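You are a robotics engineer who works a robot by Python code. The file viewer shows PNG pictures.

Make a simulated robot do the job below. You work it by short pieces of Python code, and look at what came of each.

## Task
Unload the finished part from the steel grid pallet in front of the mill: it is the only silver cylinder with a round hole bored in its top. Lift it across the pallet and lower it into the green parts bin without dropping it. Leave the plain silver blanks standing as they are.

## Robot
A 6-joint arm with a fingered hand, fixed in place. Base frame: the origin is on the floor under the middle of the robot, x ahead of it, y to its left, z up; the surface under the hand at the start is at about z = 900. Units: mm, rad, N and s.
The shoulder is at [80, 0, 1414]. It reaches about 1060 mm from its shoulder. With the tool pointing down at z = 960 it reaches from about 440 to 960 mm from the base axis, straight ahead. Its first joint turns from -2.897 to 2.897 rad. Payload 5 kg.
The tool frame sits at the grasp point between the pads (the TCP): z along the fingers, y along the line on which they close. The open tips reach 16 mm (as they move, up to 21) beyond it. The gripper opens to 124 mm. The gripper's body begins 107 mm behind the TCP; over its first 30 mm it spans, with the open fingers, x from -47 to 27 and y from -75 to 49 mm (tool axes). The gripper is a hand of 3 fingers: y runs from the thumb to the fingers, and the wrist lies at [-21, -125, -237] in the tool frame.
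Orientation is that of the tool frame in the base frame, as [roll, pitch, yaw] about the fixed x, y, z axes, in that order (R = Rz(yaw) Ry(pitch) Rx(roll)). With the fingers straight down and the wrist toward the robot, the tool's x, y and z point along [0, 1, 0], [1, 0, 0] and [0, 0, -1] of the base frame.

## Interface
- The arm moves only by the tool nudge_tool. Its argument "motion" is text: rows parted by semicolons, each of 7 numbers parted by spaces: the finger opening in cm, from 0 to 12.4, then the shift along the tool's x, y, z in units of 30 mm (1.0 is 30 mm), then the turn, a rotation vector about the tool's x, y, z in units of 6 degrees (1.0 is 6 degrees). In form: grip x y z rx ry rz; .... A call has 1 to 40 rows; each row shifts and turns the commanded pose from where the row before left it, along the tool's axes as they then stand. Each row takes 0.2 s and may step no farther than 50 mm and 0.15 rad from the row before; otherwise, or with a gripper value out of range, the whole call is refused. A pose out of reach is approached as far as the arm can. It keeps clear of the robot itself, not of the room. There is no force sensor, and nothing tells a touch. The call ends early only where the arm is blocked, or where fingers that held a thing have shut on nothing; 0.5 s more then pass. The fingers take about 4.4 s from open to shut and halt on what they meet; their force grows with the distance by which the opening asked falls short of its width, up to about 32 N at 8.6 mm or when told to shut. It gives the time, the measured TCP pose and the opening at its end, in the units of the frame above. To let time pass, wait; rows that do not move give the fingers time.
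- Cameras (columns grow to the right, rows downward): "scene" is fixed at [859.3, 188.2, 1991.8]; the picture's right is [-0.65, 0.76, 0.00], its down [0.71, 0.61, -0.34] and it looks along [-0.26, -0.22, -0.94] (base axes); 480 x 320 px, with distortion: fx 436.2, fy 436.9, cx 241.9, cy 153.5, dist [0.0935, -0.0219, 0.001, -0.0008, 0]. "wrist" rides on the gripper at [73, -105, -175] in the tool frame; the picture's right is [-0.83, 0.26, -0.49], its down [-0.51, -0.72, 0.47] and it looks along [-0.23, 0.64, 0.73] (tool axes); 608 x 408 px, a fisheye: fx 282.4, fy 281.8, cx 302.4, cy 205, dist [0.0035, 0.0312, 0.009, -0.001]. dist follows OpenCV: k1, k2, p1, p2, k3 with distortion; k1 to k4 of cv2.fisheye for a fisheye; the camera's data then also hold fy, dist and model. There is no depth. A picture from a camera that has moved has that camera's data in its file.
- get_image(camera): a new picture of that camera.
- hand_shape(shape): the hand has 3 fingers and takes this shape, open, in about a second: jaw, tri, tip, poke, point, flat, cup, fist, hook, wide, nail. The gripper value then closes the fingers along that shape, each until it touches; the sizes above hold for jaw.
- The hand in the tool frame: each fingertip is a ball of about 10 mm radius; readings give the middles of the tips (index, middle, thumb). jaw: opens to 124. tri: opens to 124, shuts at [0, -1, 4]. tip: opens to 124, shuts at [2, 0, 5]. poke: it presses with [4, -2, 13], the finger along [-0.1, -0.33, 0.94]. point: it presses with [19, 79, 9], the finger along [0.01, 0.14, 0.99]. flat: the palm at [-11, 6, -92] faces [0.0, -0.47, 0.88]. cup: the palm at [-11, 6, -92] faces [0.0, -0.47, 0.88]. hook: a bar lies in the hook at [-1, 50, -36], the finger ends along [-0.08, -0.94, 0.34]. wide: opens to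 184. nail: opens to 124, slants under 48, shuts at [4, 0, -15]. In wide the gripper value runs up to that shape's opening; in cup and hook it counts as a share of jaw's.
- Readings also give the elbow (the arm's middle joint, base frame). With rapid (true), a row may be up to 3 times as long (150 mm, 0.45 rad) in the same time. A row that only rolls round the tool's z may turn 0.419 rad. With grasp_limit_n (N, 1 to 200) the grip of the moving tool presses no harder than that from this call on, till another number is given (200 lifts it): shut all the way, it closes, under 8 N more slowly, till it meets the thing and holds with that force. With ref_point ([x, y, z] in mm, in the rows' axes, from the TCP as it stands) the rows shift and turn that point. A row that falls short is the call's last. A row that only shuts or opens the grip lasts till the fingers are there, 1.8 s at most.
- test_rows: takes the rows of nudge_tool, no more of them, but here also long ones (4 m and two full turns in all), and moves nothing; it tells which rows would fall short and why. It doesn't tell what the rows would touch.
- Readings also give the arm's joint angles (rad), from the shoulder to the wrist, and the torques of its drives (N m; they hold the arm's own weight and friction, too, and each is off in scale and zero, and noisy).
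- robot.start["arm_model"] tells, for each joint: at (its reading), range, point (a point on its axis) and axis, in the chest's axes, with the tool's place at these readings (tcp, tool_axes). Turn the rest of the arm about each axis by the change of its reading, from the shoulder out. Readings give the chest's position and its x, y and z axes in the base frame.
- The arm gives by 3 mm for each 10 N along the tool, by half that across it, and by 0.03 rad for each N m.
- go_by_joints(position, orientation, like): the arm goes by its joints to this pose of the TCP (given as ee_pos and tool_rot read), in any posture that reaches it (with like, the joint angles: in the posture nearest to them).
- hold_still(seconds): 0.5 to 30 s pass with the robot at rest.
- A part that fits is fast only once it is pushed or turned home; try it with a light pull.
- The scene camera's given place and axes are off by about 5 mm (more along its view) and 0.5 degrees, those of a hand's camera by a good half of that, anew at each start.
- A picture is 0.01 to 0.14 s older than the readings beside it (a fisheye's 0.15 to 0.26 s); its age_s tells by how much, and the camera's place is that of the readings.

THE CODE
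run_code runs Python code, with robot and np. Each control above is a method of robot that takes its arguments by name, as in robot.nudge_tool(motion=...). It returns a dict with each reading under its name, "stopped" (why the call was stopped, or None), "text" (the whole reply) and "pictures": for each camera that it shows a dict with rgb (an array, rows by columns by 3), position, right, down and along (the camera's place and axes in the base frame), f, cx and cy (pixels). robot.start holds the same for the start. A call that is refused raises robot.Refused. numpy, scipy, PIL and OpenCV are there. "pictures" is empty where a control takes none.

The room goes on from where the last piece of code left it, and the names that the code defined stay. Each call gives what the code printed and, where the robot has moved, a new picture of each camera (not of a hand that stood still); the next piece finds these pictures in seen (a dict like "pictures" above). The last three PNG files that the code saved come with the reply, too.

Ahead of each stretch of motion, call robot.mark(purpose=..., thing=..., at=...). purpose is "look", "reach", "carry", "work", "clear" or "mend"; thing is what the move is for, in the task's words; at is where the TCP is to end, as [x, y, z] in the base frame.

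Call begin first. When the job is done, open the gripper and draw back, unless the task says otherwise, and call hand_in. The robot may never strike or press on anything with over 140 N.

Request:
begin()

```text
The code runs in /workdir/runs/start0.
time: 0.0
ee_pos: [703.6, -243.4, 1236.3]
tool_rot: [-3.141, 0.001, 1.57]
gripper_width: 123.7
shape: jaw
fingertips: [[8.7, 70.9, 4.3], [-15.8, 71.7, 4.4], [-0.7, -72.9, 2.4]]
joint angles: [0.487, 0.873, 0.0, 1.735, 0.316, -2.002, -0.265]
joint torques: [2.57, 25.15, -0.05, 10.92, 0.47, 1.31, 0.67]
elbow: [384.9, -162.5, 1180.4]
chest position: [0.1, 0.6, 1413.3]
chest axes: [[1.0, -0.0002, 0.0], [0.0002, 1.0, 0.0], [0.0, 0.0, 1.0]]
at 0 s; pictures: scene, wrist
```

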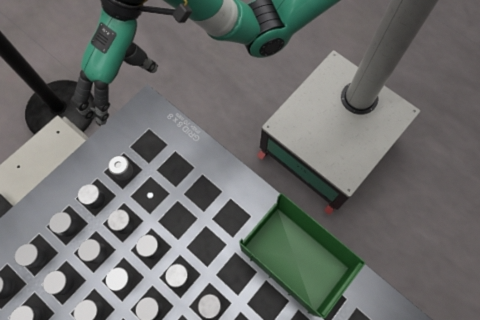

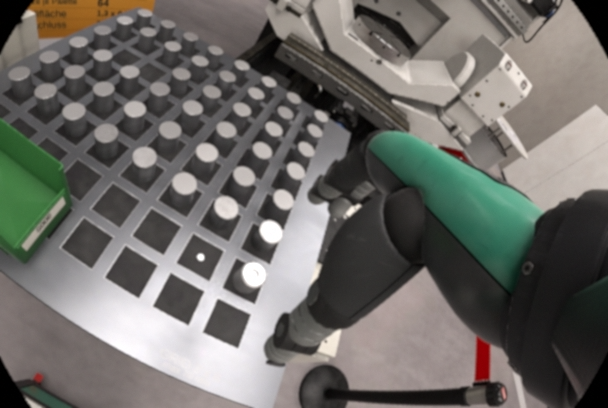

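```python
from PIL import Image
import cv2
print(robot.start.keys())
print(robot.start['arm_model'])
P=robot.start['pictures']
for k,v in P.items():
    print(k,{a:b for a,b in v.items() if a!='rgb'})
s=P['scene']['rgb'];w=P['wrist']['rgb']
Image.fromarray(s).resize((1440,960),Image.LANCZOS).save('s.png')
Image.fromarray(w).resize((1520,1020),Image.LANCZOS).save('w.png')
```

```text
dict_keys(['stopped', 'text', 'time', 'ee_pos', 'tool_rot', 'gripper_width', 'shape', 'fingertips', 'joint angles', 'joint torques', 'elbow', 'chest position', 'chest axes', 'pictures', 'arm_model'])
{'at': [0.48712, 0.87354, 0.0, 1.73538, 0.31521, -2.00189, -0.26477], 'range': [[-2.86234, 2.86234], [-1.15192, 2.16421], [0.0, 0.0], [0.03491, 2.56563], [-2.86234, 2.86234], [-2.00713, 0.95993], [-3.00197, 3.00197]], 'point': [[80.0, 0.1, 106.9], [80.0, 0.1, 0.2], [164.3, -44.6, -79.8], [383.6, -160.8, -235.9], [466.6, -204.7, -154.6], [578.9, -264.2, 61.0], [621.0, -264.2, 5.1]], 'axis': [[0.0, 0.0, -1.0], [-0.4681, -0.8837, 0.0], [0.0, 0.0, 0.0], [-0.4681, -0.8837, 0.0], [0.4487, -0.2377, 0.8615], [-0.2091, -0.9652, -0.1574], [0.6019, -0.0002, -0.7986]], 'slides': [False, False, False, False, False, False, False], 'tcp': [703.7, -242.9, -176.5], 'tool_axes': [[0.0002, 1.0, -0.0001], [1.0, -0.0002, 0.0001], [0.0001, -0.0001, -1.0]]}
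scene {'position': array([ 859.3,  188.2, 1991.8]), 'right': array([-0.6516,  0.7585,  0.    ]), 'down': array([ 0.7134,  0.6128, -0.34  ]), 'along': array([-0.2579, -0.2215, -0.9404]), 'f': 436.2, 'cx': 241.9, 'cy': 153.5, 'fy': 436.9, 'dist': array([ 0.0935, -0.0219,  0.001 , -0.0008,  0.    ]), 'model': 'radial', 'age_s': 0.116}
wrist {'position': array([ 599. , -167.6, 1410.2]), 'right': array([ 0.2623, -0.8292,  0.4935]), 'down': array([-0.7215, -0.5081, -0.4703]), 'along': array([ 0.6408, -0.2327, -0.7316]), 'f': 282.4, 'cx': 302.4, 'cy': 205.0, 'fy': 281.8, 'dist': array([ 0.0035,  0.0312,  0.009 , -0.001 ]), 'model': 'fisheye', 'age_s': 0.182}
at 0 s; pictures: s.png, w.png
```

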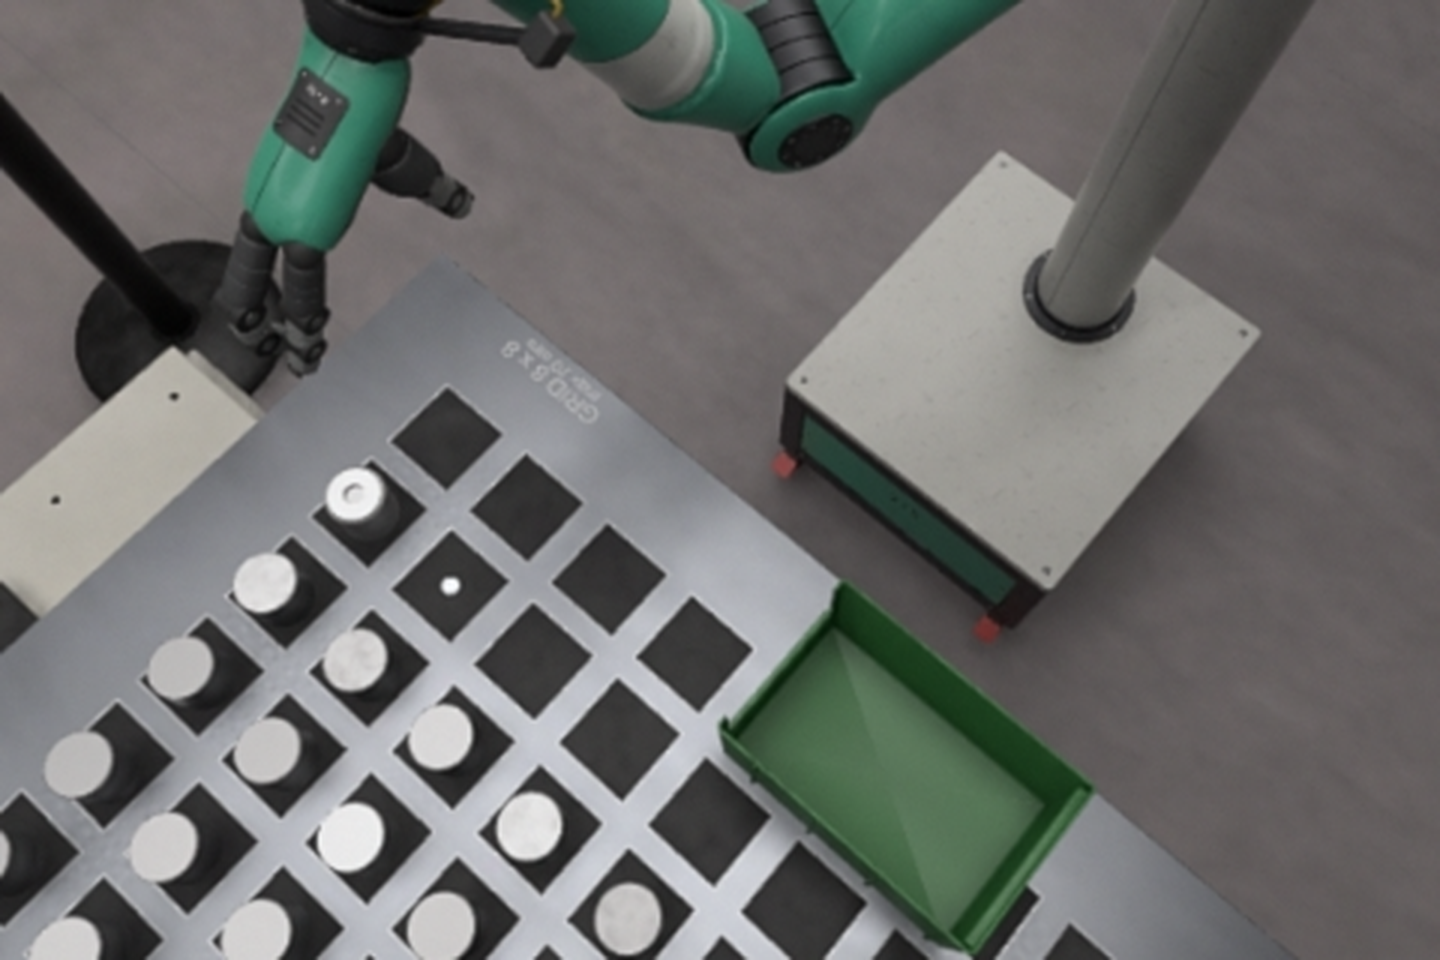

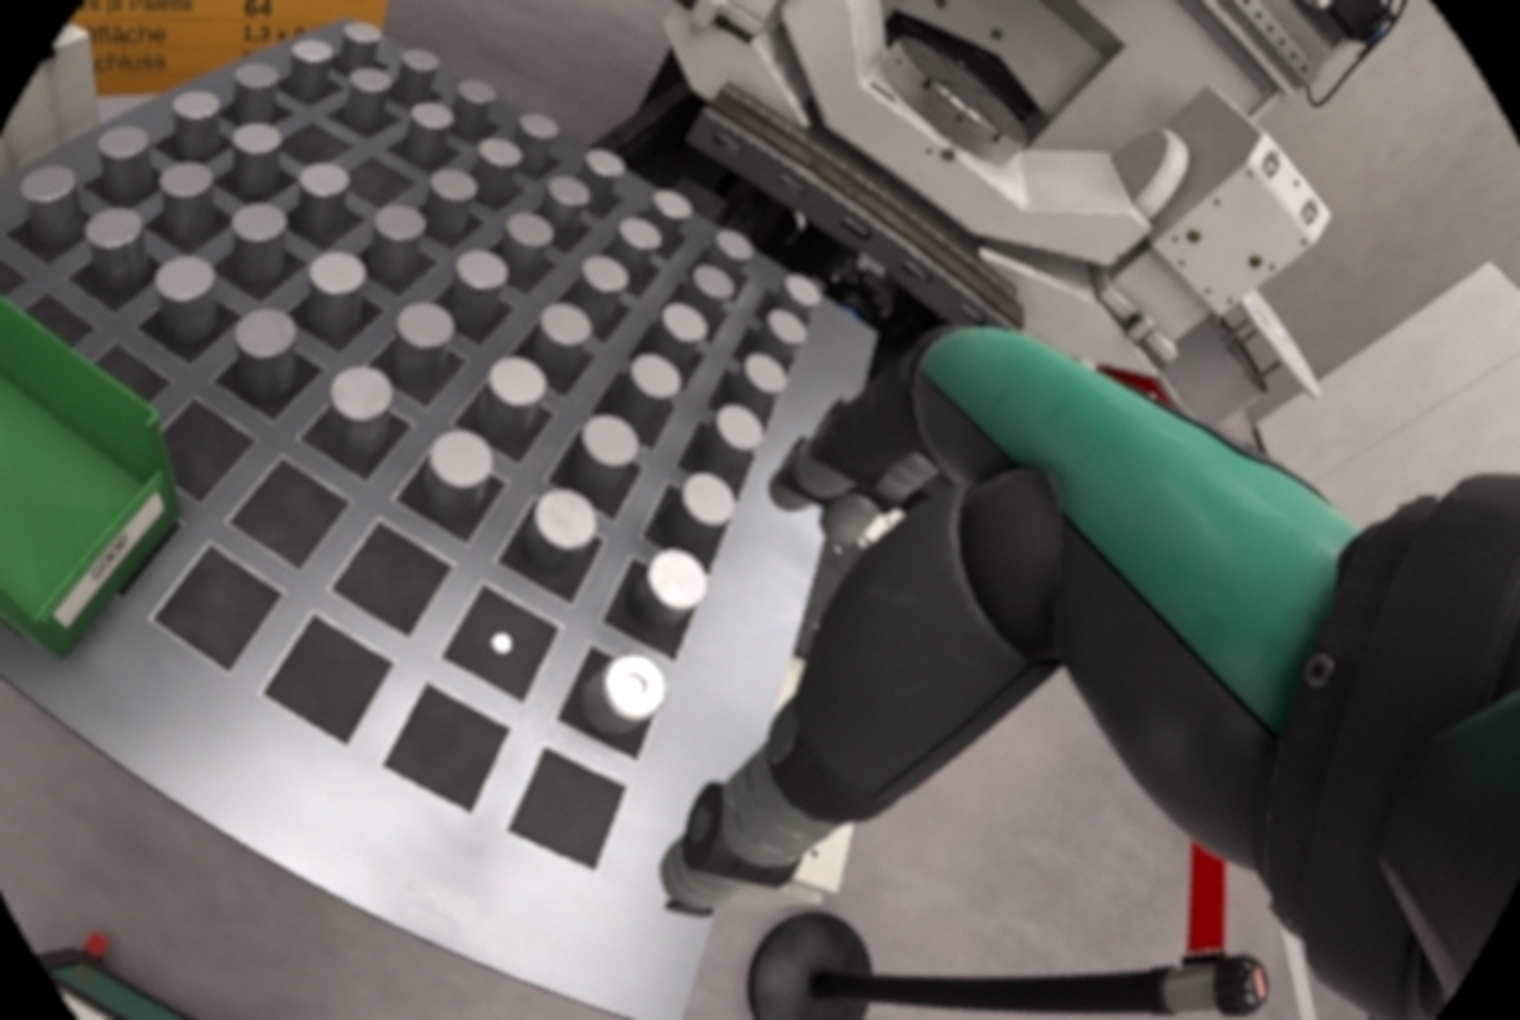

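```python
def ray(c,u,v):
    K=np.array([[c['f'],0,c['cx']],[0,c['fy'],c['cy']],[0,0,1]])
    p=np.array([[[u,v]]],float)
    if c['model']=='fisheye': q=cv2.fisheye.undistortPoints(p,K,np.array(c['dist']))[0,0]
    else: q=cv2.undistortPoints(p,K,np.array(c['dist']))[0,0]
    d=q[0]*c['right']+q[1]*c['down']+c['along']
    return np.array(c['position']),d/np.linalg.norm(d)
def proj(c,X):
    K=np.array([[c['f'],0,c['cx']],[0,c['fy'],c['cy']],[0,0,1]])
    X=np.atleast_2d(np.array(X,float))-c['position']
    Y=np.stack([X@c['right'],X@c['down'],X@c['along']],1)
    if c['model']=='fisheye': return cv2.fisheye.projectPoints(Y[None],np.zeros(3),np.zeros(3),K,np.array(c['dist']))[0].reshape(-1,2)
    return cv2.projectPoints(Y,np.zeros(3),np.zeros(3),K,np.array(c['dist']))[0].reshape(-1,2)
def tri(*rs):
    A=np.zeros((3,3));b=np.zeros(3)
    for o,d in rs:
        M=np.eye(3)-np.outer(d,d);A+=M;b+=M@o
    X=np.linalg.solve(A,b)
    return X,[round(float(np.linalg.norm(np.cross(X-o,d))),1) for o,d in rs]
def onz(c,u,v,z):
    o,d=ray(c,u,v);return o+d*(z-o[2])/d[2]
def crop(img,x0,y0,x1,y1,k,name):
    Image.fromarray(img[y0:y1,x0:x1]).resize(((x1-x0)*k,(y1-y0)*k),Image.BICUBIC).save(name)
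S=P['scene'];W=P['wrist']
def sp(u,v):return ((u+.5)/3-.5,(v+.5)/3-.5)
def wp(u,v):return ((u+.5)/2.5-.5,(v+.5)/2.5-.5)
prs={'part':((355,494),(635,686)),'b1':((265,583),(677,578)),'b2':((181,667),(708,498)),'b3':((78,763),(739,427)),'c1':((355,660),(566,518)),'dot':((450,586),(502,643)),'d1':((441,736),(462,458)),'e1':((529,826),(361,392)),
'cell00a':((448,385),(597,868)),'cell00b':((501,434),(508,829)),'cell00c':((444,490),(548,746)),'cell00d':((390,440),(627,786)),
'cell03a':((692,596),(231,671)),'cell03b':((752,650),(153,621)),'cell03c':((697,710),(211,544)),'cell03d':((637,656),(283,596)),
'bin_fr':((724,722),(155,412))}
for k,(a,b) in prs.items():
    X,e=tri(ray(S,*sp(*a)),ray(W,*wp(*b)));print(k,X.round(1),e)
crop(s,70,120,190,220,10,'a.png')
crop(w,180,205,310,355,8,'b.png')
crop(s,225,180,380,320,8,'c.png')
```

```text
part [ 797.5 -270.3  957.5] [0.4, 0.4]
b1 [ 895.7 -269.   957.3] [0.4, 0.4]
b2 [ 982.7 -267.2  956.8] [1.0, 1.0]
b3 [1079.2 -268.6  955.9] [2.3, 2.3]
c1 [ 893.1 -170.8  954.8] [0.3, 0.3]
dot [ 799.7 -174.7  901.8] [0.8, 0.8]
d1 [891.7 -78.  953.1] [0.8, 0.8]
e1 [895.8  20.5 950.5] [0.4, 0.4]
cell00a [ 672.8 -300.1  921.3] [2.5, 2.5]
cell00b [ 673.8 -235.6  910.5] [1.4, 1.4]
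cell00c [ 742.8 -238.   907.4] [1.4, 1.4]
cell00d [ 740.7 -303.   913.8] [0.6, 0.6]
cell03a [673.9 -13.9 898.2] [3.0, 3.0]
cell03b [673.7  55.7 894. ] [1.1, 1.1]
cell03c [743.   53.8 901.5] [1.8, 1.8]
cell03d [741.8 -14.7 898.2] [2.0, 2.0]
bin_fr [ 751.9   88.4 1025.4] [4.0, 4.0]
at 0 s; pictures: a.png, b.png, c.png
```

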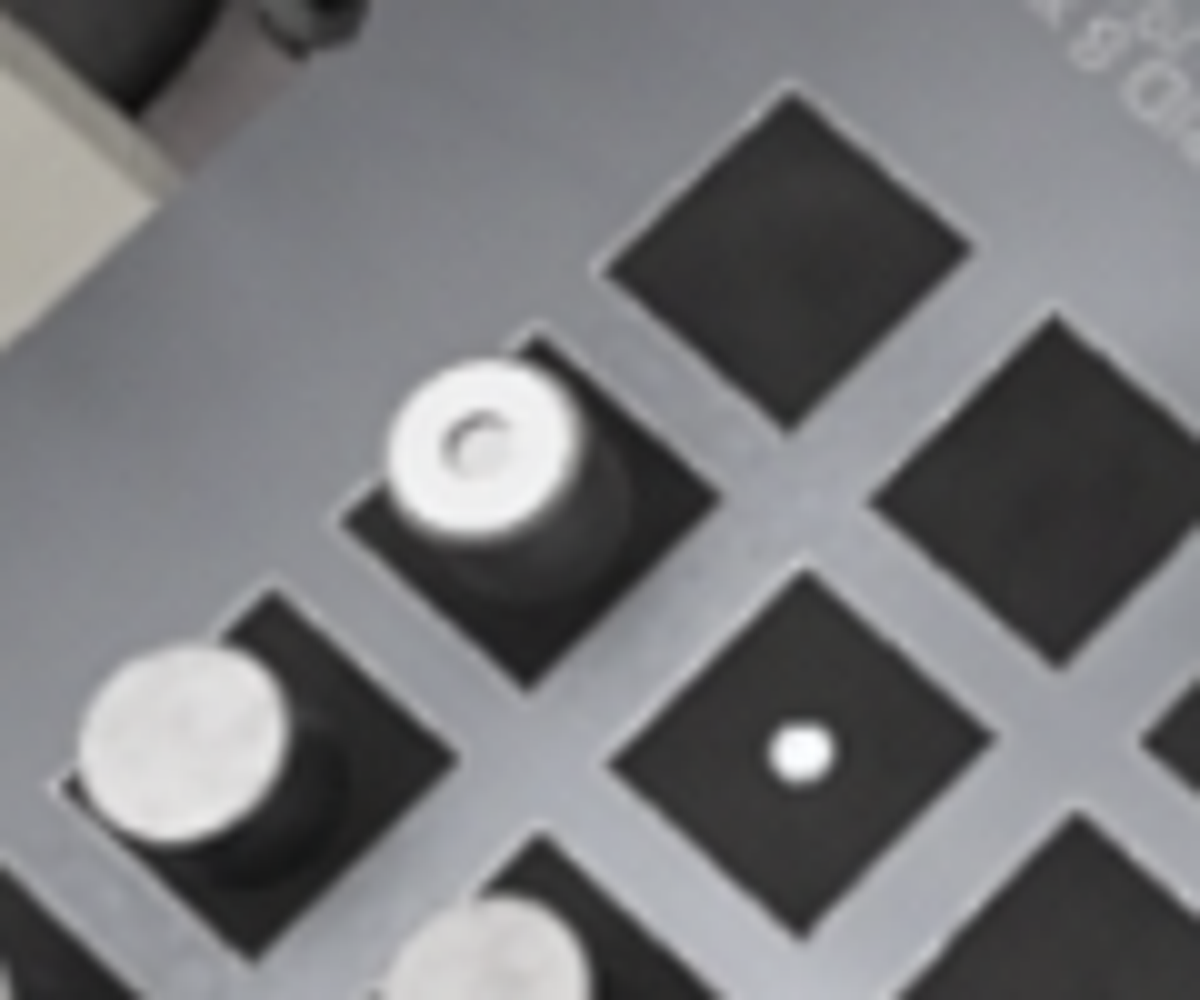

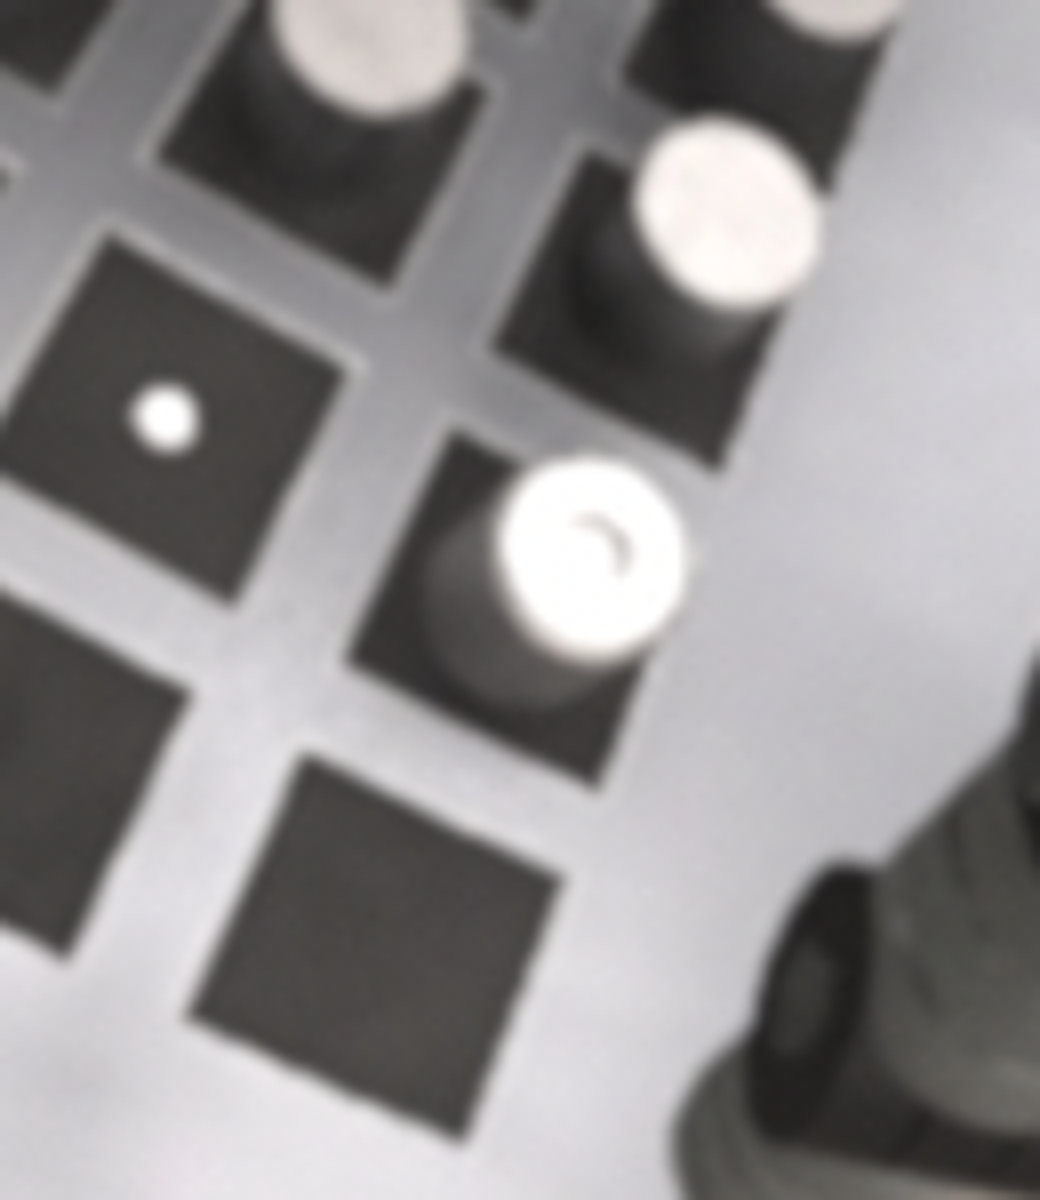

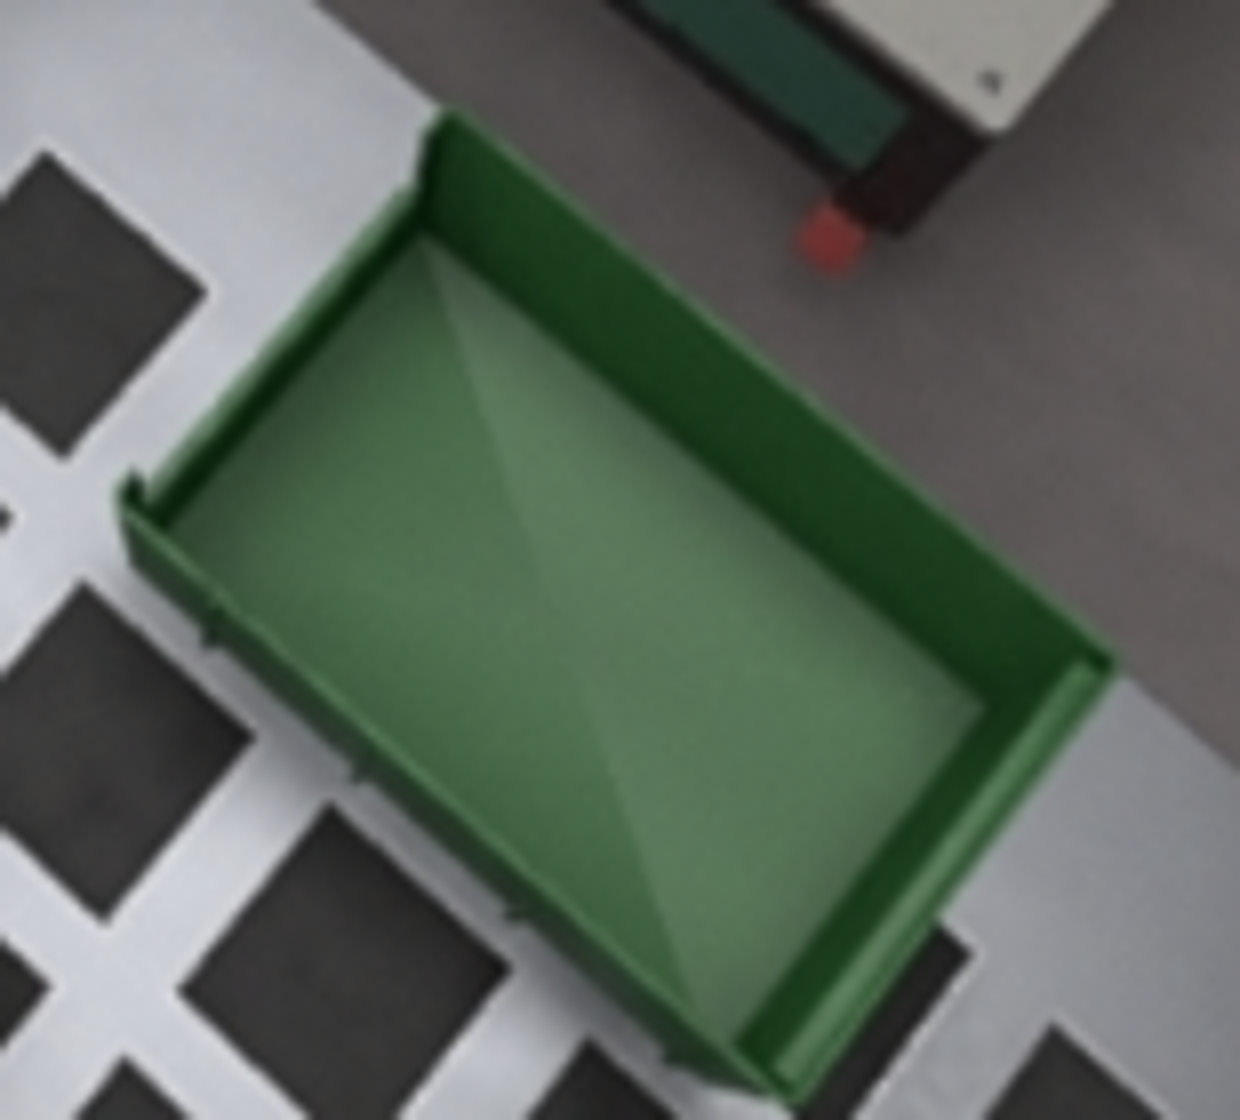

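```python
def avg(cam,n=6):
    L=[robot.get_image(camera=cam)['pictures'][cam] for i in range(n)]
    c=dict(L[-1]);c['rgb']=np.mean([l['rgb'] for l in L],0).round().astype(np.uint8);return c
S=avg('scene');W=avg('wrist');s=S['rgb'];w=W['rgb']
print(W['position'],W['along'])
crop(w,0,105,120,285,7,'b.png')
crop(w,50,170,290,360,6,'a.png')
crop(s,100,110,300,320,6,'c.png')
```

```text
[ 599.  -167.6 1410.2] [ 0.6408 -0.2327 -0.7316]
at 0 s; pictures: b.png, a.png, c.png
```

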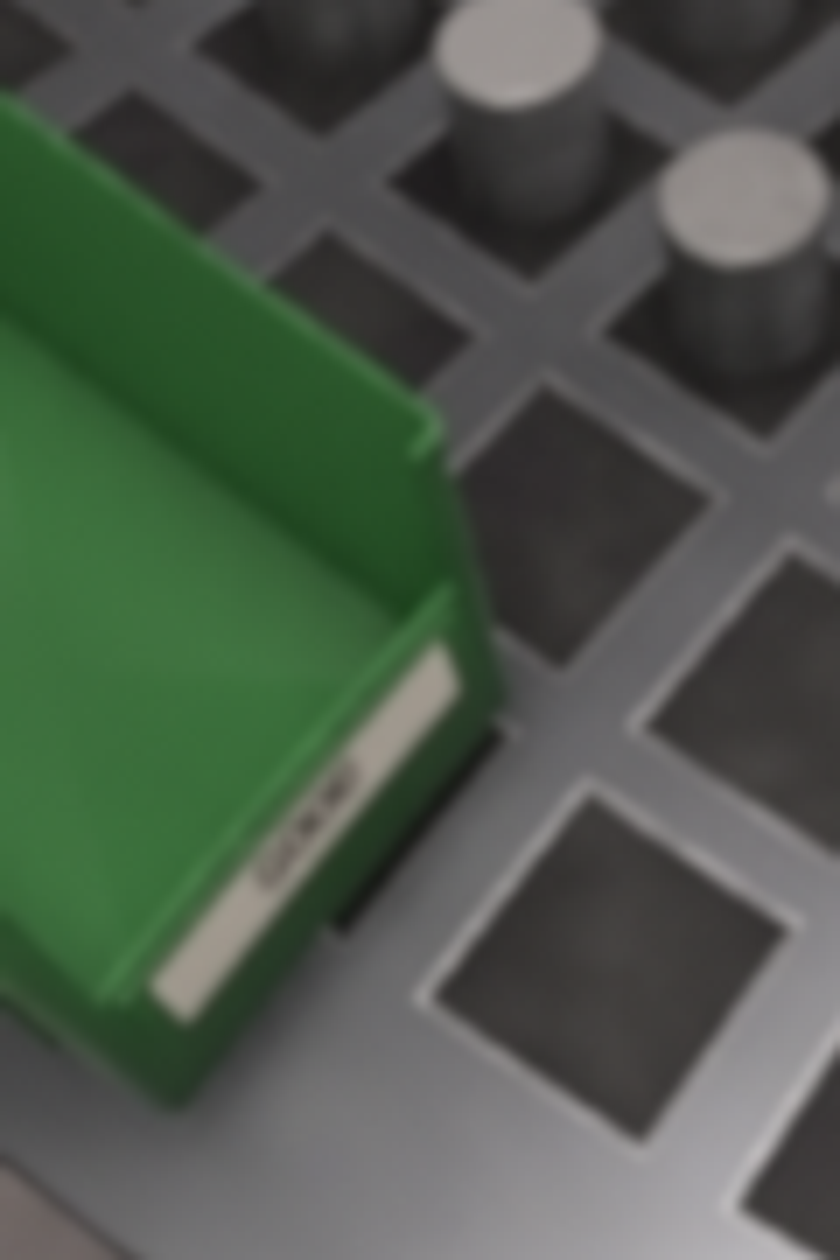

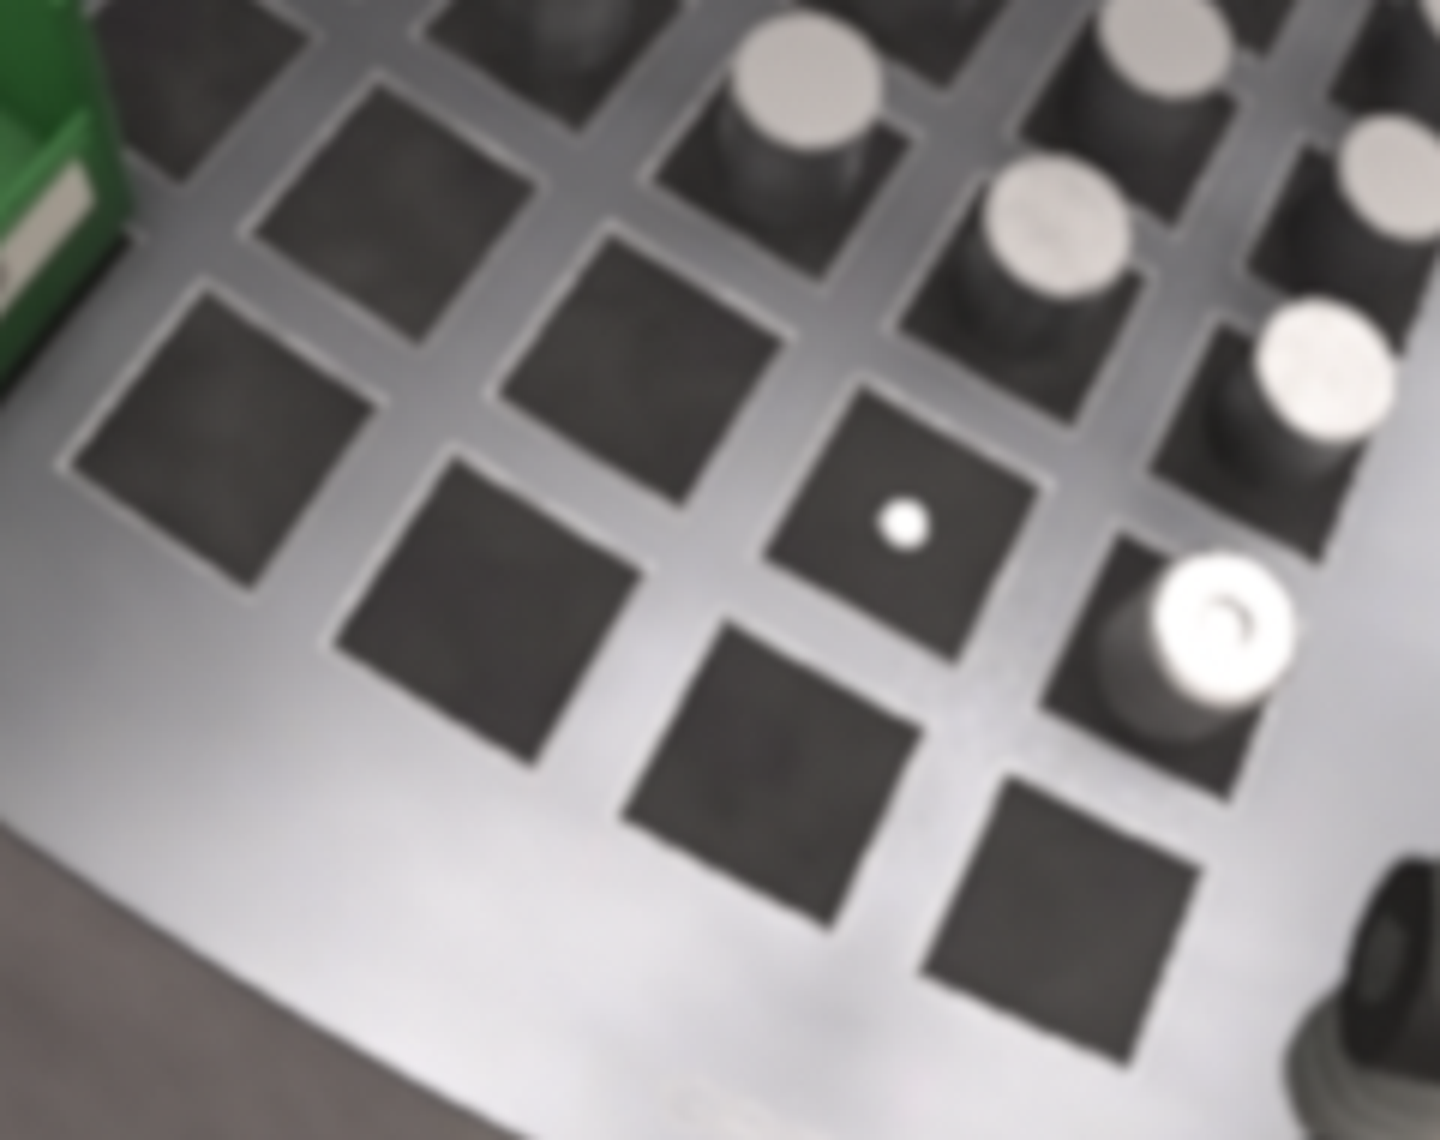

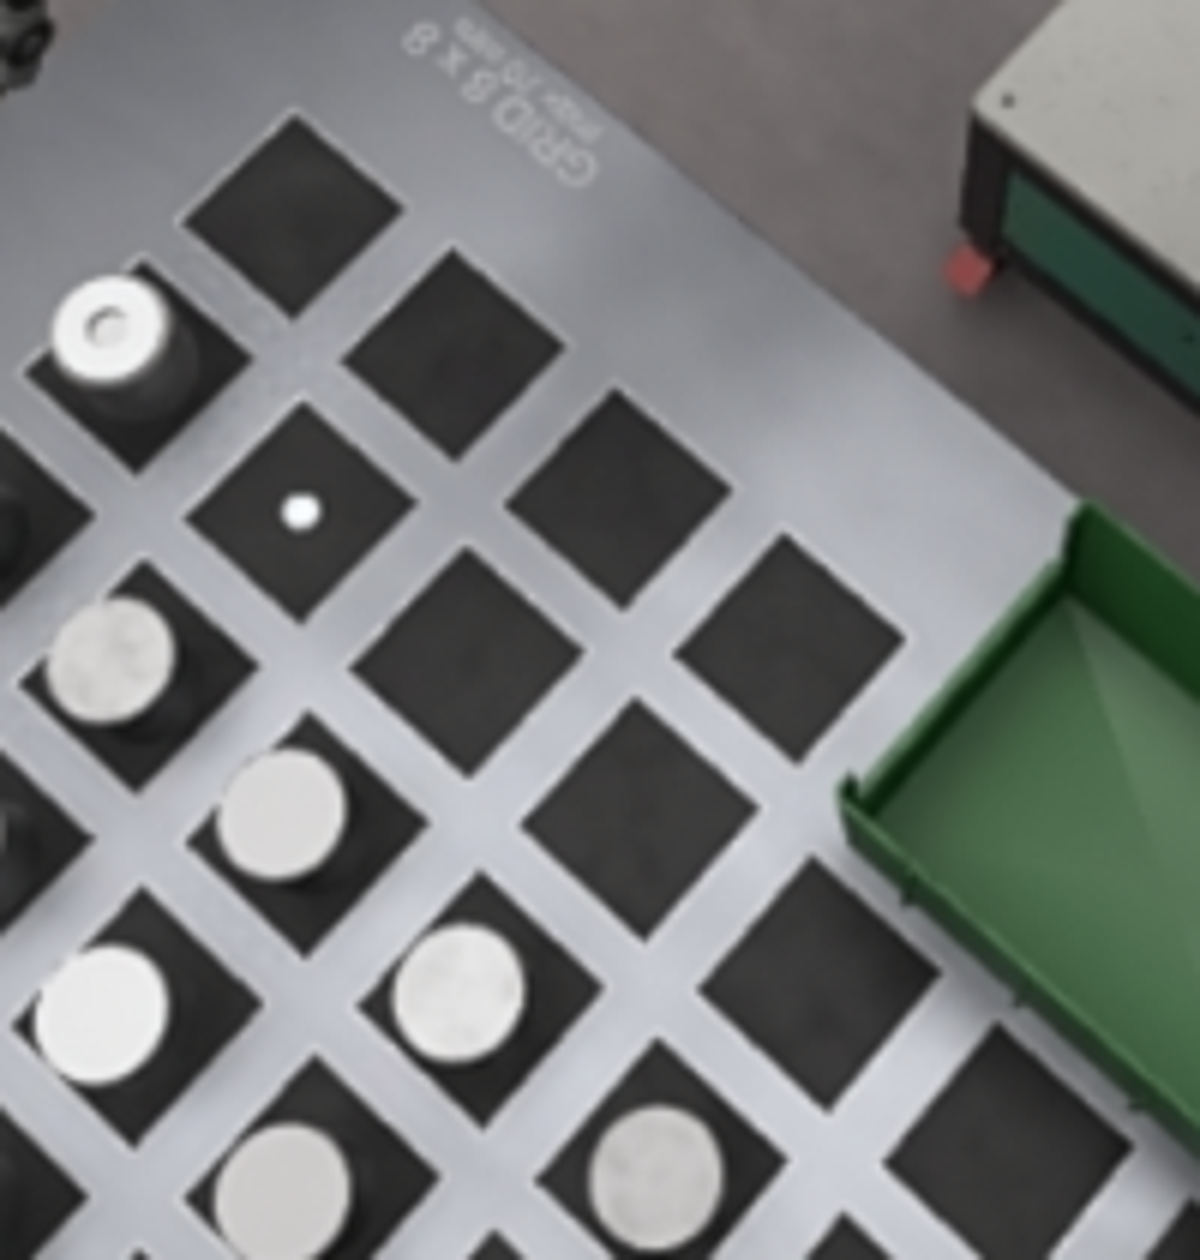

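```python
from scipy.optimize import least_squares
from scipy.spatial.transform import Rotation as Ro
def un(x0,y0,k):return lambda p:(x0+(p[0]+.5)/k-.5,y0+(p[1]+.5)/k-.5)
sg=[(-1,-1),(-1,1),(1,1),(1,-1)]
so={(0,0):[(295,113),(404,209),(293,319),(182,221)],(0,1):[(453,248),(566,346),(455,462),(341,361)],(0,2):[(615,387),(733,490),(623,610),(504,504)],(0,3):[(784,533),(906,639),(797,764),(673,654)],(1,0):[(142,260),(253,358),(136,474),(24,373)],(1,1):[(303,401),(417,502),(300,623),(185,518)],(1,2):[(466,546),(585,651),(468,779),(349,668)],(1,3):[(635,697),(759,808),(644,941),(520,824)],(1,4):[(812,856),(941,972),(828,1112),(697,989)],(2,1):[(144,560),(260,665),(135,794),(20,684)],(2,2):[(308,712),(429,822),(305,957),(186,842)],(2,3):[(480,871),(604,988),(483,1129),(358,1006)]}
wo={(0,0):[(1128,1068),(919,971),(1008,773),(1203,868)],(0,1):[(830,933),(620,817),(726,620),(924,731)],(0,2):[(532,768),(331,642),(456,456),(644,573)],(0,3):[(248,591),(70,463),(205,289),(377,406)],(1,0):[(1229,803),(1038,707),(1122,533)],(1,1):[(956,665),(762,554),(861,384),(1041,488)],(1,2):[(681,508),(497,392),(612,233),(785,343)],(1,3):[(416,346),(253,232),(379,82),(537,187)],(2,0):[(1321,563),(1147,468),(1222,321)],(2,1):[(1071,427),(895,325)],(2,2):[(820,281),(652,178)]}
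def flat(o,f):
    return np.array([[i,j,*sg[n]] for (i,j),l in o.items() for n,p in enumerate(l)]),np.array([f(p) for l in o.values() for p in l])
sI,sU=flat(so,un(100,110,6));wI,wU=flat(wo,un(50,170,6))
def corr(c,d):
    c=dict(c);B=np.stack([c['right'],c['down'],c['along']],1)
    c['position']=c['position']+B@d[:3];B=B@Ro.from_rotvec(d[3:6]).as_matrix()
    c['right'],c['down'],c['along']=B.T;return c
def gp(g,I,sz=None):
    x0,y0,z0,yaw,p,a=g[:6]
    if sz is not None:a=sz
    L=np.stack([I[:,0]*p+I[:,2]*a/2,I[:,1]*p+I[:,3]*a/2,0*I[:,0]],1)
    return L@Ro.from_euler('z',yaw).as_matrix().T+[x0,y0,z0]
def res(x):
    g=x[:6];ds=x[6:12];dw=x[12:18]
    r=[(proj(corr(S,ds),gp(g,sI))-sU).ravel()/.3,(proj(corr(W,dw),gp(g,wI,x[18]))-wU).ravel()/.3,ds/[3,3,6,.005,.005,.005],dw/[1.8,1.8,3,.003,.003,.003],[(g[2]-900)/5]]
    return np.concatenate(r)
x=np.r_[705,-270,900,0,96,70,np.zeros(12),70]
f=least_squares(res,x,x_scale='jac');x=f.x
np.set_printoptions(suppress=True,precision=4)
print(x, np.sqrt(np.mean(f.fun**2)));print(np.sqrt(np.diag(np.linalg.inv(f.jac.T@f.jac))))
ds=x[6:12];dw=x[12:18];g=x[:6]
Sc=corr(S,ds);Wc=corr(W,dw)
for k,(a,b) in prs.items():
    X,e=tri(ray(Sc,*sp(*a)),ray(Wc,*wp(*b)));print(k,X.round(1),e)
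ub=un(225,180,8);uw=un(0,105,7)
for k,a,b in [('far top front',(120,495),(438,418)),('lip far',(147,500),(447,585)),('lip near',(410,188),(103,995)),('notch',(133,473),(415,455))]:
    print(k,tri(ray(Sc,*ub(a)),ray(Wc,*uw(b))))
for p in [(503,705),(178,1110)]:print('foot',onz(Wc,*uw(p),g[2]))
for p in [(425,235),(985,705),(735,1045),(168,530)]:print('floor',onz(Sc,*ub(p),g[2]+4))
```

```text
[ 719.6592 -264.3998  901.1439    0.0037   97.1241   69.6454  -17.9437
   -5.8694  -15.3156   -0.0167    0.0104   -0.0117   -6.7531    0.2298
   -4.8549    0.0286    0.0133    0.0043   69.1883] 3.082738141800623
[2.4266 2.2493 3.7506 0.0026 0.6144 0.4664 2.5863 2.5473 4.9612 0.0025
 0.0025 0.0028 1.7001 1.7089 2.4527 0.0023 0.0022 0.0023 0.4592]
part [ 814.9 -267.2  949.2] [1.0, 1.0]
b1 [ 914.6 -264.1  953.9] [0.9, 0.9]
b2 [1002.2 -260.7  957.9] [0.8, 0.8]
b3 [1098.7 -260.5  961.7] [1.2, 1.2]
c1 [ 910.7 -163.9  953.7] [1.3, 1.3]
dot [ 816.4 -168.2  897.5] [0.8, 0.8]
d1 [907.9 -69.7 954.1] [1.5, 1.5]
e1 [910.9  29.9 953.4] [2.3, 2.3]
cell00a [ 687.7 -298.9  907.5] [0.7, 0.7]
cell00b [ 688.4 -231.7  900.9] [0.8, 0.8]
cell00c [ 759.1 -233.6  899.2] [0.2, 0.2]
cell00d [ 757.6 -300.8  902.2] [0.5, 0.5]
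cell03a [686.8  -6.6 897.1] [0.7, 0.7]
cell03b [686.2  63.5 893.2] [0.8, 0.8]
cell03c [756.3  62.4 901.5] [0.4, 0.4]
cell03d [755.7  -6.6 897.3] [0.2, 0.2]
bin_fr [ 762.8   95.8 1027.3] [0.3, 0.3]
far top front (array([ 765.3122,   95.7433, 1025.6837]), [1.7, 1.7])
lip far (array([755.6928,  97.6138, 968.6363]), [1.0, 1.0])
lip near (array([632.2469,  96.0307, 964.0889]), [0.9, 0.9])
notch (array([ 757.282 ,   94.696 , 1022.0314]), [2.6, 2.6])
foot [760.8904  99.2955 901.1439]
foot [625.905   96.9063 901.1439]
floor [628.2104 104.5367 905.1439]
floor [626.6829 323.7458 905.1439]
floor [753.2944 325.275  905.1439]
floor [752.1504 103.1751 905.1439]
at 0 s; pictures: none, as the robot has not moved
```

```python
def gp2(g,I,sz):
    x0,y0,z0,yaw,px,py,rx,ry=g
    L=np.stack([I[:,0]*px+I[:,2]*sz[0]/2,I[:,1]*py+I[:,3]*sz[1]/2,0*I[:,0]],1)
    return L@Ro.from_euler('xyz',[rx,ry,yaw]).as_matrix().T+[x0,y0,z0]
for tilt in (1e-5,.05):
    def res(x):
        g=x[:8];ds=x[8:14];dw=x[14:20]
        r=[(proj(corr(S,ds),gp2(g,sI,x[20:22]))-sU).ravel()/.3,(proj(corr(W,dw),gp2(g,wI,x[22:24]))-wU).ravel()/.3,ds/[3,3,6,.005,.005,.005],dw/[1.8,1.8,3,.003,.003,.003],[(g[2]-900)/10],g[6:8]/tilt]
        return np.concatenate(r)
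    x=np.r_[705,-270,900,0,96,96,0,0,np.zeros(12),70,70,70,70]
    f=least_squares(res,x,x_scale='jac');x=f.x
    print(x, np.sqrt(np.mean(f.fun**2)));print(np.sqrt(np.diag(np.linalg.inv(f.jac.T@f.jac))))
    if tilt<1e-3: xf=x;ff=f
for I,U,c in((sI,sU,S),(wI,wU,W)):
    for i,u in zip(I,U):print(i,onz(c,*u,900)[:2].round(1),end=' | ')
    print()
```

```text
[ 708.6701 -271.565   896.6705   -0.0016   93.0293   98.2704   -0.
   -0.       -0.9836    0.8796    1.3907   -0.0021   -0.0004   -0.006
   -0.0317    0.0973   -1.4986   -0.0009   -0.0024    0.0031   69.2912
   69.2307   68.4838   68.78  ] 0.6284597790567883
[2.5066 2.4313 4.9609 0.0026 0.7294 0.7619 0.     0.     2.625  2.5777
 5.3627 0.0026 0.0025 0.0028 1.715  1.7493 2.5822 0.0025 0.0023 0.0024
 0.5812 0.5776 0.5688 0.5677]
[ 709.3407 -273.2253  897.8834   -0.0022   92.9572   98.1933   -0.0062
   -0.0033   -0.5821    1.1903    1.6681   -0.0014   -0.0023   -0.0045
    0.1281    0.1599   -1.3953   -0.0004    0.0007    0.0013   69.2894
   69.1547   68.4243   68.7485] 0.6121702193771809
[2.7072 2.597  5.0501 0.0026 0.73   0.7649 0.0036 0.0042 2.6408 2.607
 5.3658 0.0029 0.0027 0.0029 1.717  1.7522 2.5983 0.0028 0.0028 0.0027
 0.5816 0.5792 0.5693 0.5697]
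[ 0  0 -1 -1] [ 669.3 -307. ] | [ 0  0 -1  1] [ 670.9 -237.8] | [0 0 1 1] [ 739.6 -238.6] | [ 0  0  1 -1] [ 738.7 -308. ] | [ 0  1 -1 -1] [ 670.2 -208.6] | [ 0  1 -1  1] [ 671.1 -139.6] | [0 1 1 1] [ 740.6 -140.1] | [ 0  1  1 -1] [ 739.8 -209.2] | [ 0  2 -1 -1] [ 671.  -110.7] | [ 0  2 -1  1] [672.1 -41. ] | [0 2 1 1] [741.2 -41.7] | [ 0  2  1 -1] [ 740.4 -111.4] | [ 0  3 -1 -1] [672. -12.] | [ 0  3 -1  1] [672.8  57. ] | [0 3 1 1] [741.8  56.4] | [ 0  3  1 -1] [741.3 -13.2] | [ 1  0 -1 -1] [ 762.9 -308. ] | [ 1  0 -1  1] [ 763.5 -239. ] | [1 0 1 1] [ 832.4 -239.6] | [ 1  0  1 -1] [ 832.  -308.7] | [ 1  1 -1 -1] [ 763.3 -208.8] | [ 1  1 -1  1] [ 763.8 -140.2] | [1 1 1 1] [ 833. -141.] | [ 1  1  1 -1] [ 832.5 -210. ] | [ 1  2 -1 -1] [ 764.2 -111. ] | [ 1  2 -1  1] [764.4 -42.1] | [1 2 1 1] [834.3 -42.6] | [ 1  2  1 -1] [ 833.3 -112.1] | [ 1  3 -1 -1] [765.  -13.1] | [ 1  3 -1  1] [765.4  56.2] | [1 3 1 1] [834.8  55.8] | [ 1  3  1 -1] [833.7 -13.9] | [ 1  4 -1 -1] [765.7  85.4] | [ 1  4 -1  1] [766.1 154.3] | [1 4 1 1] [835.3 154.3] | [ 1  4  1 -1] [834.6  84.3] | [ 2  1 -1 -1] [ 856.3 -209.9] | [ 2  1 -1  1] [ 856.3 -141.1] | [2 1 1 1] [ 926.1 -141.9] | [ 2  1  1 -1] [ 925.4 -210.6] | [ 2  2 -1 -1] [ 857.2 -112. ] | [ 2  2 -1  1] [857.1 -42.8] | [2 2 1 1] [927.  -43.6] | [ 2  2  1 -1] [ 926.2 -112.2] | [ 2  3 -1 -1] [857.7 -13.4] | [ 2  3 -1  1] [858.5  55.8] | [2 3 1 1] [927.7  55.5] | [ 2  3  1 -1] [926.7 -14.2] | 
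[ 0  0 -1 -1] [ 675.4 -307.2] | [ 0  0 -1  1] [ 676. -238.] | [0 0 1 1] [ 744.1 -238.3] | [ 0  0  1 -1] [ 744.3 -306.7] | [ 0  1 -1 -1] [ 674.4 -209.9] | [ 0  1 -1  1] [ 675.5 -141.1] | [0 1 1 1] [ 744.  -140.9] | [ 0  1  1 -1] [ 743.6 -209.5] | [ 0  2 -1 -1] [ 675.1 -112.3] | [ 0  2 -1  1] [675.7 -43.4] | [0 2 1 1] [744.  -44.3] | [ 0  2  1 -1] [ 743.7 -112.3] | [ 0  3 -1 -1] [674.9 -14.3] | [ 0  3 -1  1] [676.1  53.5] | [0 3 1 1] [743.8  53.4] | [ 0  3  1 -1] [743.7 -14.8] | [ 1  0 -1 -1] [ 768. -307.] | [ 1  0 -1  1] [ 768.  -238.3] | [1 0 1 1] [ 835.6 -239.5] | [ 1  1 -1 -1] [ 767.5 -209.6] | [ 1  1 -1  1] [ 768.2 -140.6] | [1 1 1 1] [ 835.7 -140.8] | [ 1  1  1 -1] [ 835.6 -208.9] | [ 1  2 -1 -1] [ 767.8 -111.9] | [ 1  2 -1  1] [768.4 -43.6] | [1 2 1 1] [835.5 -44.2] | [ 1  2  1 -1] [ 834.4 -112.5] | [ 1  3 -1 -1] [766.7 -13.7] | [ 1  3 -1  1] [768.   52.9] | [1 3 1 1] [835.5  53.1] | [ 1  3  1 -1] [835.  -14.2] | [ 2  0 -1 -1] [ 861.5 -306.7] | [ 2  0 -1  1] [ 861.5 -237.9] | [2 0 1 1] [ 928.2 -239.5] | [ 2  1 -1 -1] [ 860.9 -208.6] | [ 2  1 -1  1] [ 860.8 -140.4] | [ 2  2 -1 -1] [ 860.5 -111.3] | [ 2  2 -1  1] [860.4 -44.1] |
at 0 s; pictures: none, as the robot has not moved
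```

```python
g=xf[:8];ds=xf[8:14];dw=xf[14:20]
Sc=corr(S,ds);Wc=corr(W,dw)
for k,(a,b) in prs.items():
    X,e=tri(ray(Sc,*sp(*a)),ray(Wc,*wp(*b)));print(k,X.round(1),e)
for k,a,b in [('far top front',(120,495),(438,418)),('lip far',(147,500),(447,585)),('lip near',(410,188),(103,995)),('notch',(133,473),(415,455))]:
    print(k,tri(ray(Sc,*ub(a)),ray(Wc,*uw(b))))
for p in [(503,705),(178,1110)]:print('foot',onz(Wc,*uw(p),g[2]))
for p in [(425,235),(985,705),(735,1045),(168,530)]:print('floor',onz(Sc,*ub(p),g[2]+4))
for z in (1010,1020):
  for p in [(450,105),(1122,662),(795,1110),(118,497)]:print('rim',onz(Sc,*ub(p),z))
ua=un(70,120,10);ubb=un(180,205,8)
def circ(pts):
    pts=np.array(pts);A=np.c_[2*pts[:,:2],np.ones(len(pts))];q=np.linalg.lstsq(A,(pts[:,:2]**2).sum(1),rcond=None)[0]
    return q[:2],2*np.sqrt(q[2]+q[0]**2+q[1]**2)
def topfit(c,X,r=30):
    gimg=c['rgb'].astype(float).mean(2)
    from scipy.ndimage import map_coordinates
    pts=[]
    for a in np.linspace(0,2*np.pi,36,endpoint=False):
        rr=np.arange(16,r+3,.25);Q=np.array(X)+np.outer(rr,[np.cos(a),np.sin(a),0]);U=proj(c,Q)
        v=map_coordinates(gimg,[U[:,1],U[:,0]],order=3);pts.append(Q[np.argmin(np.gradient(v))])
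    return circ(pts)
for k in ('part','b1','c1'):
    a,b=prs[k];X,e=tri(ray(Sc,*sp(*a)),ray(Wc,*wp(*b)))
    print(k,topfit(Sc,X),topfit(Wc,X))
```

```text
part [ 801.1 -271.7  946.3] [0.0, 0.0]
b1 [ 900.1 -269.5  948. ] [0.3, 0.3]
b2 [ 987.6 -267.2  948.7] [0.5, 0.5]
b3 [1084.7 -268.1  948.5] [1.3, 1.3]
c1 [ 896.7 -169.7  947.7] [0.0, 0.0]
dot [ 802.5 -173.8  893. ] [0.2, 0.2]
d1 [894.4 -75.8 948.1] [0.2, 0.2]
e1 [897.8  23.3 947.4] [0.3, 0.3]
cell00a [ 674.2 -304.1  904.2] [1.3, 1.3]
cell00b [ 675.1 -236.8  897.8] [0.3, 0.3]
cell00c [ 745.3 -238.8  895.5] [0.3, 0.3]
cell00d [ 743.5 -306.   898.9] [0.1, 0.1]
cell03a [674.8 -11.7 895.2] [1.0, 1.0]
cell03b [674.5  58.  892.7] [0.8, 0.8]
cell03c [744.   56.4 899.4] [0.2, 0.2]
cell03d [743.1 -12.3 894.4] [0.4, 0.4]
bin_fr [ 753.    90.7 1024.6] [2.6, 2.6]
far top front (array([ 755.4409,   90.4973, 1023.1479]), [1.2, 1.2])
lip far (array([744.8715,  91.9198, 966.5956]), [0.8, 0.8])
lip near (array([622.6571,  91.3809, 964.4089]), [0.2, 0.2])
notch (array([ 747.4318,   89.4979, 1019.736 ]), [0.2, 0.2])
foot [750.0439  93.9413 896.6705]
foot [615.0231  94.6352 896.6705]
floor [616.6446  98.5093 900.6705]
floor [616.3885 314.9629 900.6705]
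floor [741.2844 316.215  900.6705]
floor [739.3512  96.988  900.6705]
rim [ 606.9458   88.8163 1010.    ]
rim [ 607.2843  323.1395 1010.    ]
rim [ 755.3309  324.3007 1010.    ]
rim [ 753.8027   89.7787 1010.    ]
rim [ 609.5296   89.8249 1020.    ]
rim [ 609.8647  321.7576 1020.    ]
rim [ 756.4009  322.907  1020.    ]
rim [ 754.8882   90.7776 1020.    ]
part (array([ 800.9392, -272.6072]), np.float64(45.971501026176746)) (array([ 800.9203, -271.452 ]), np.float64(46.53160932363746))
b1 (array([ 899.8796, -270.7939]), np.float64(48.90012418510741)) (array([ 900.0204, -269.6023]), np.float64(50.40656887436662))
c1 (array([ 896.3934, -170.2585]), np.float64(49.174469858221514)) (array([ 896.7094, -169.4686]), np.float64(50.44453264819551))
at 0 s; pictures: none, as the robot has not moved
```

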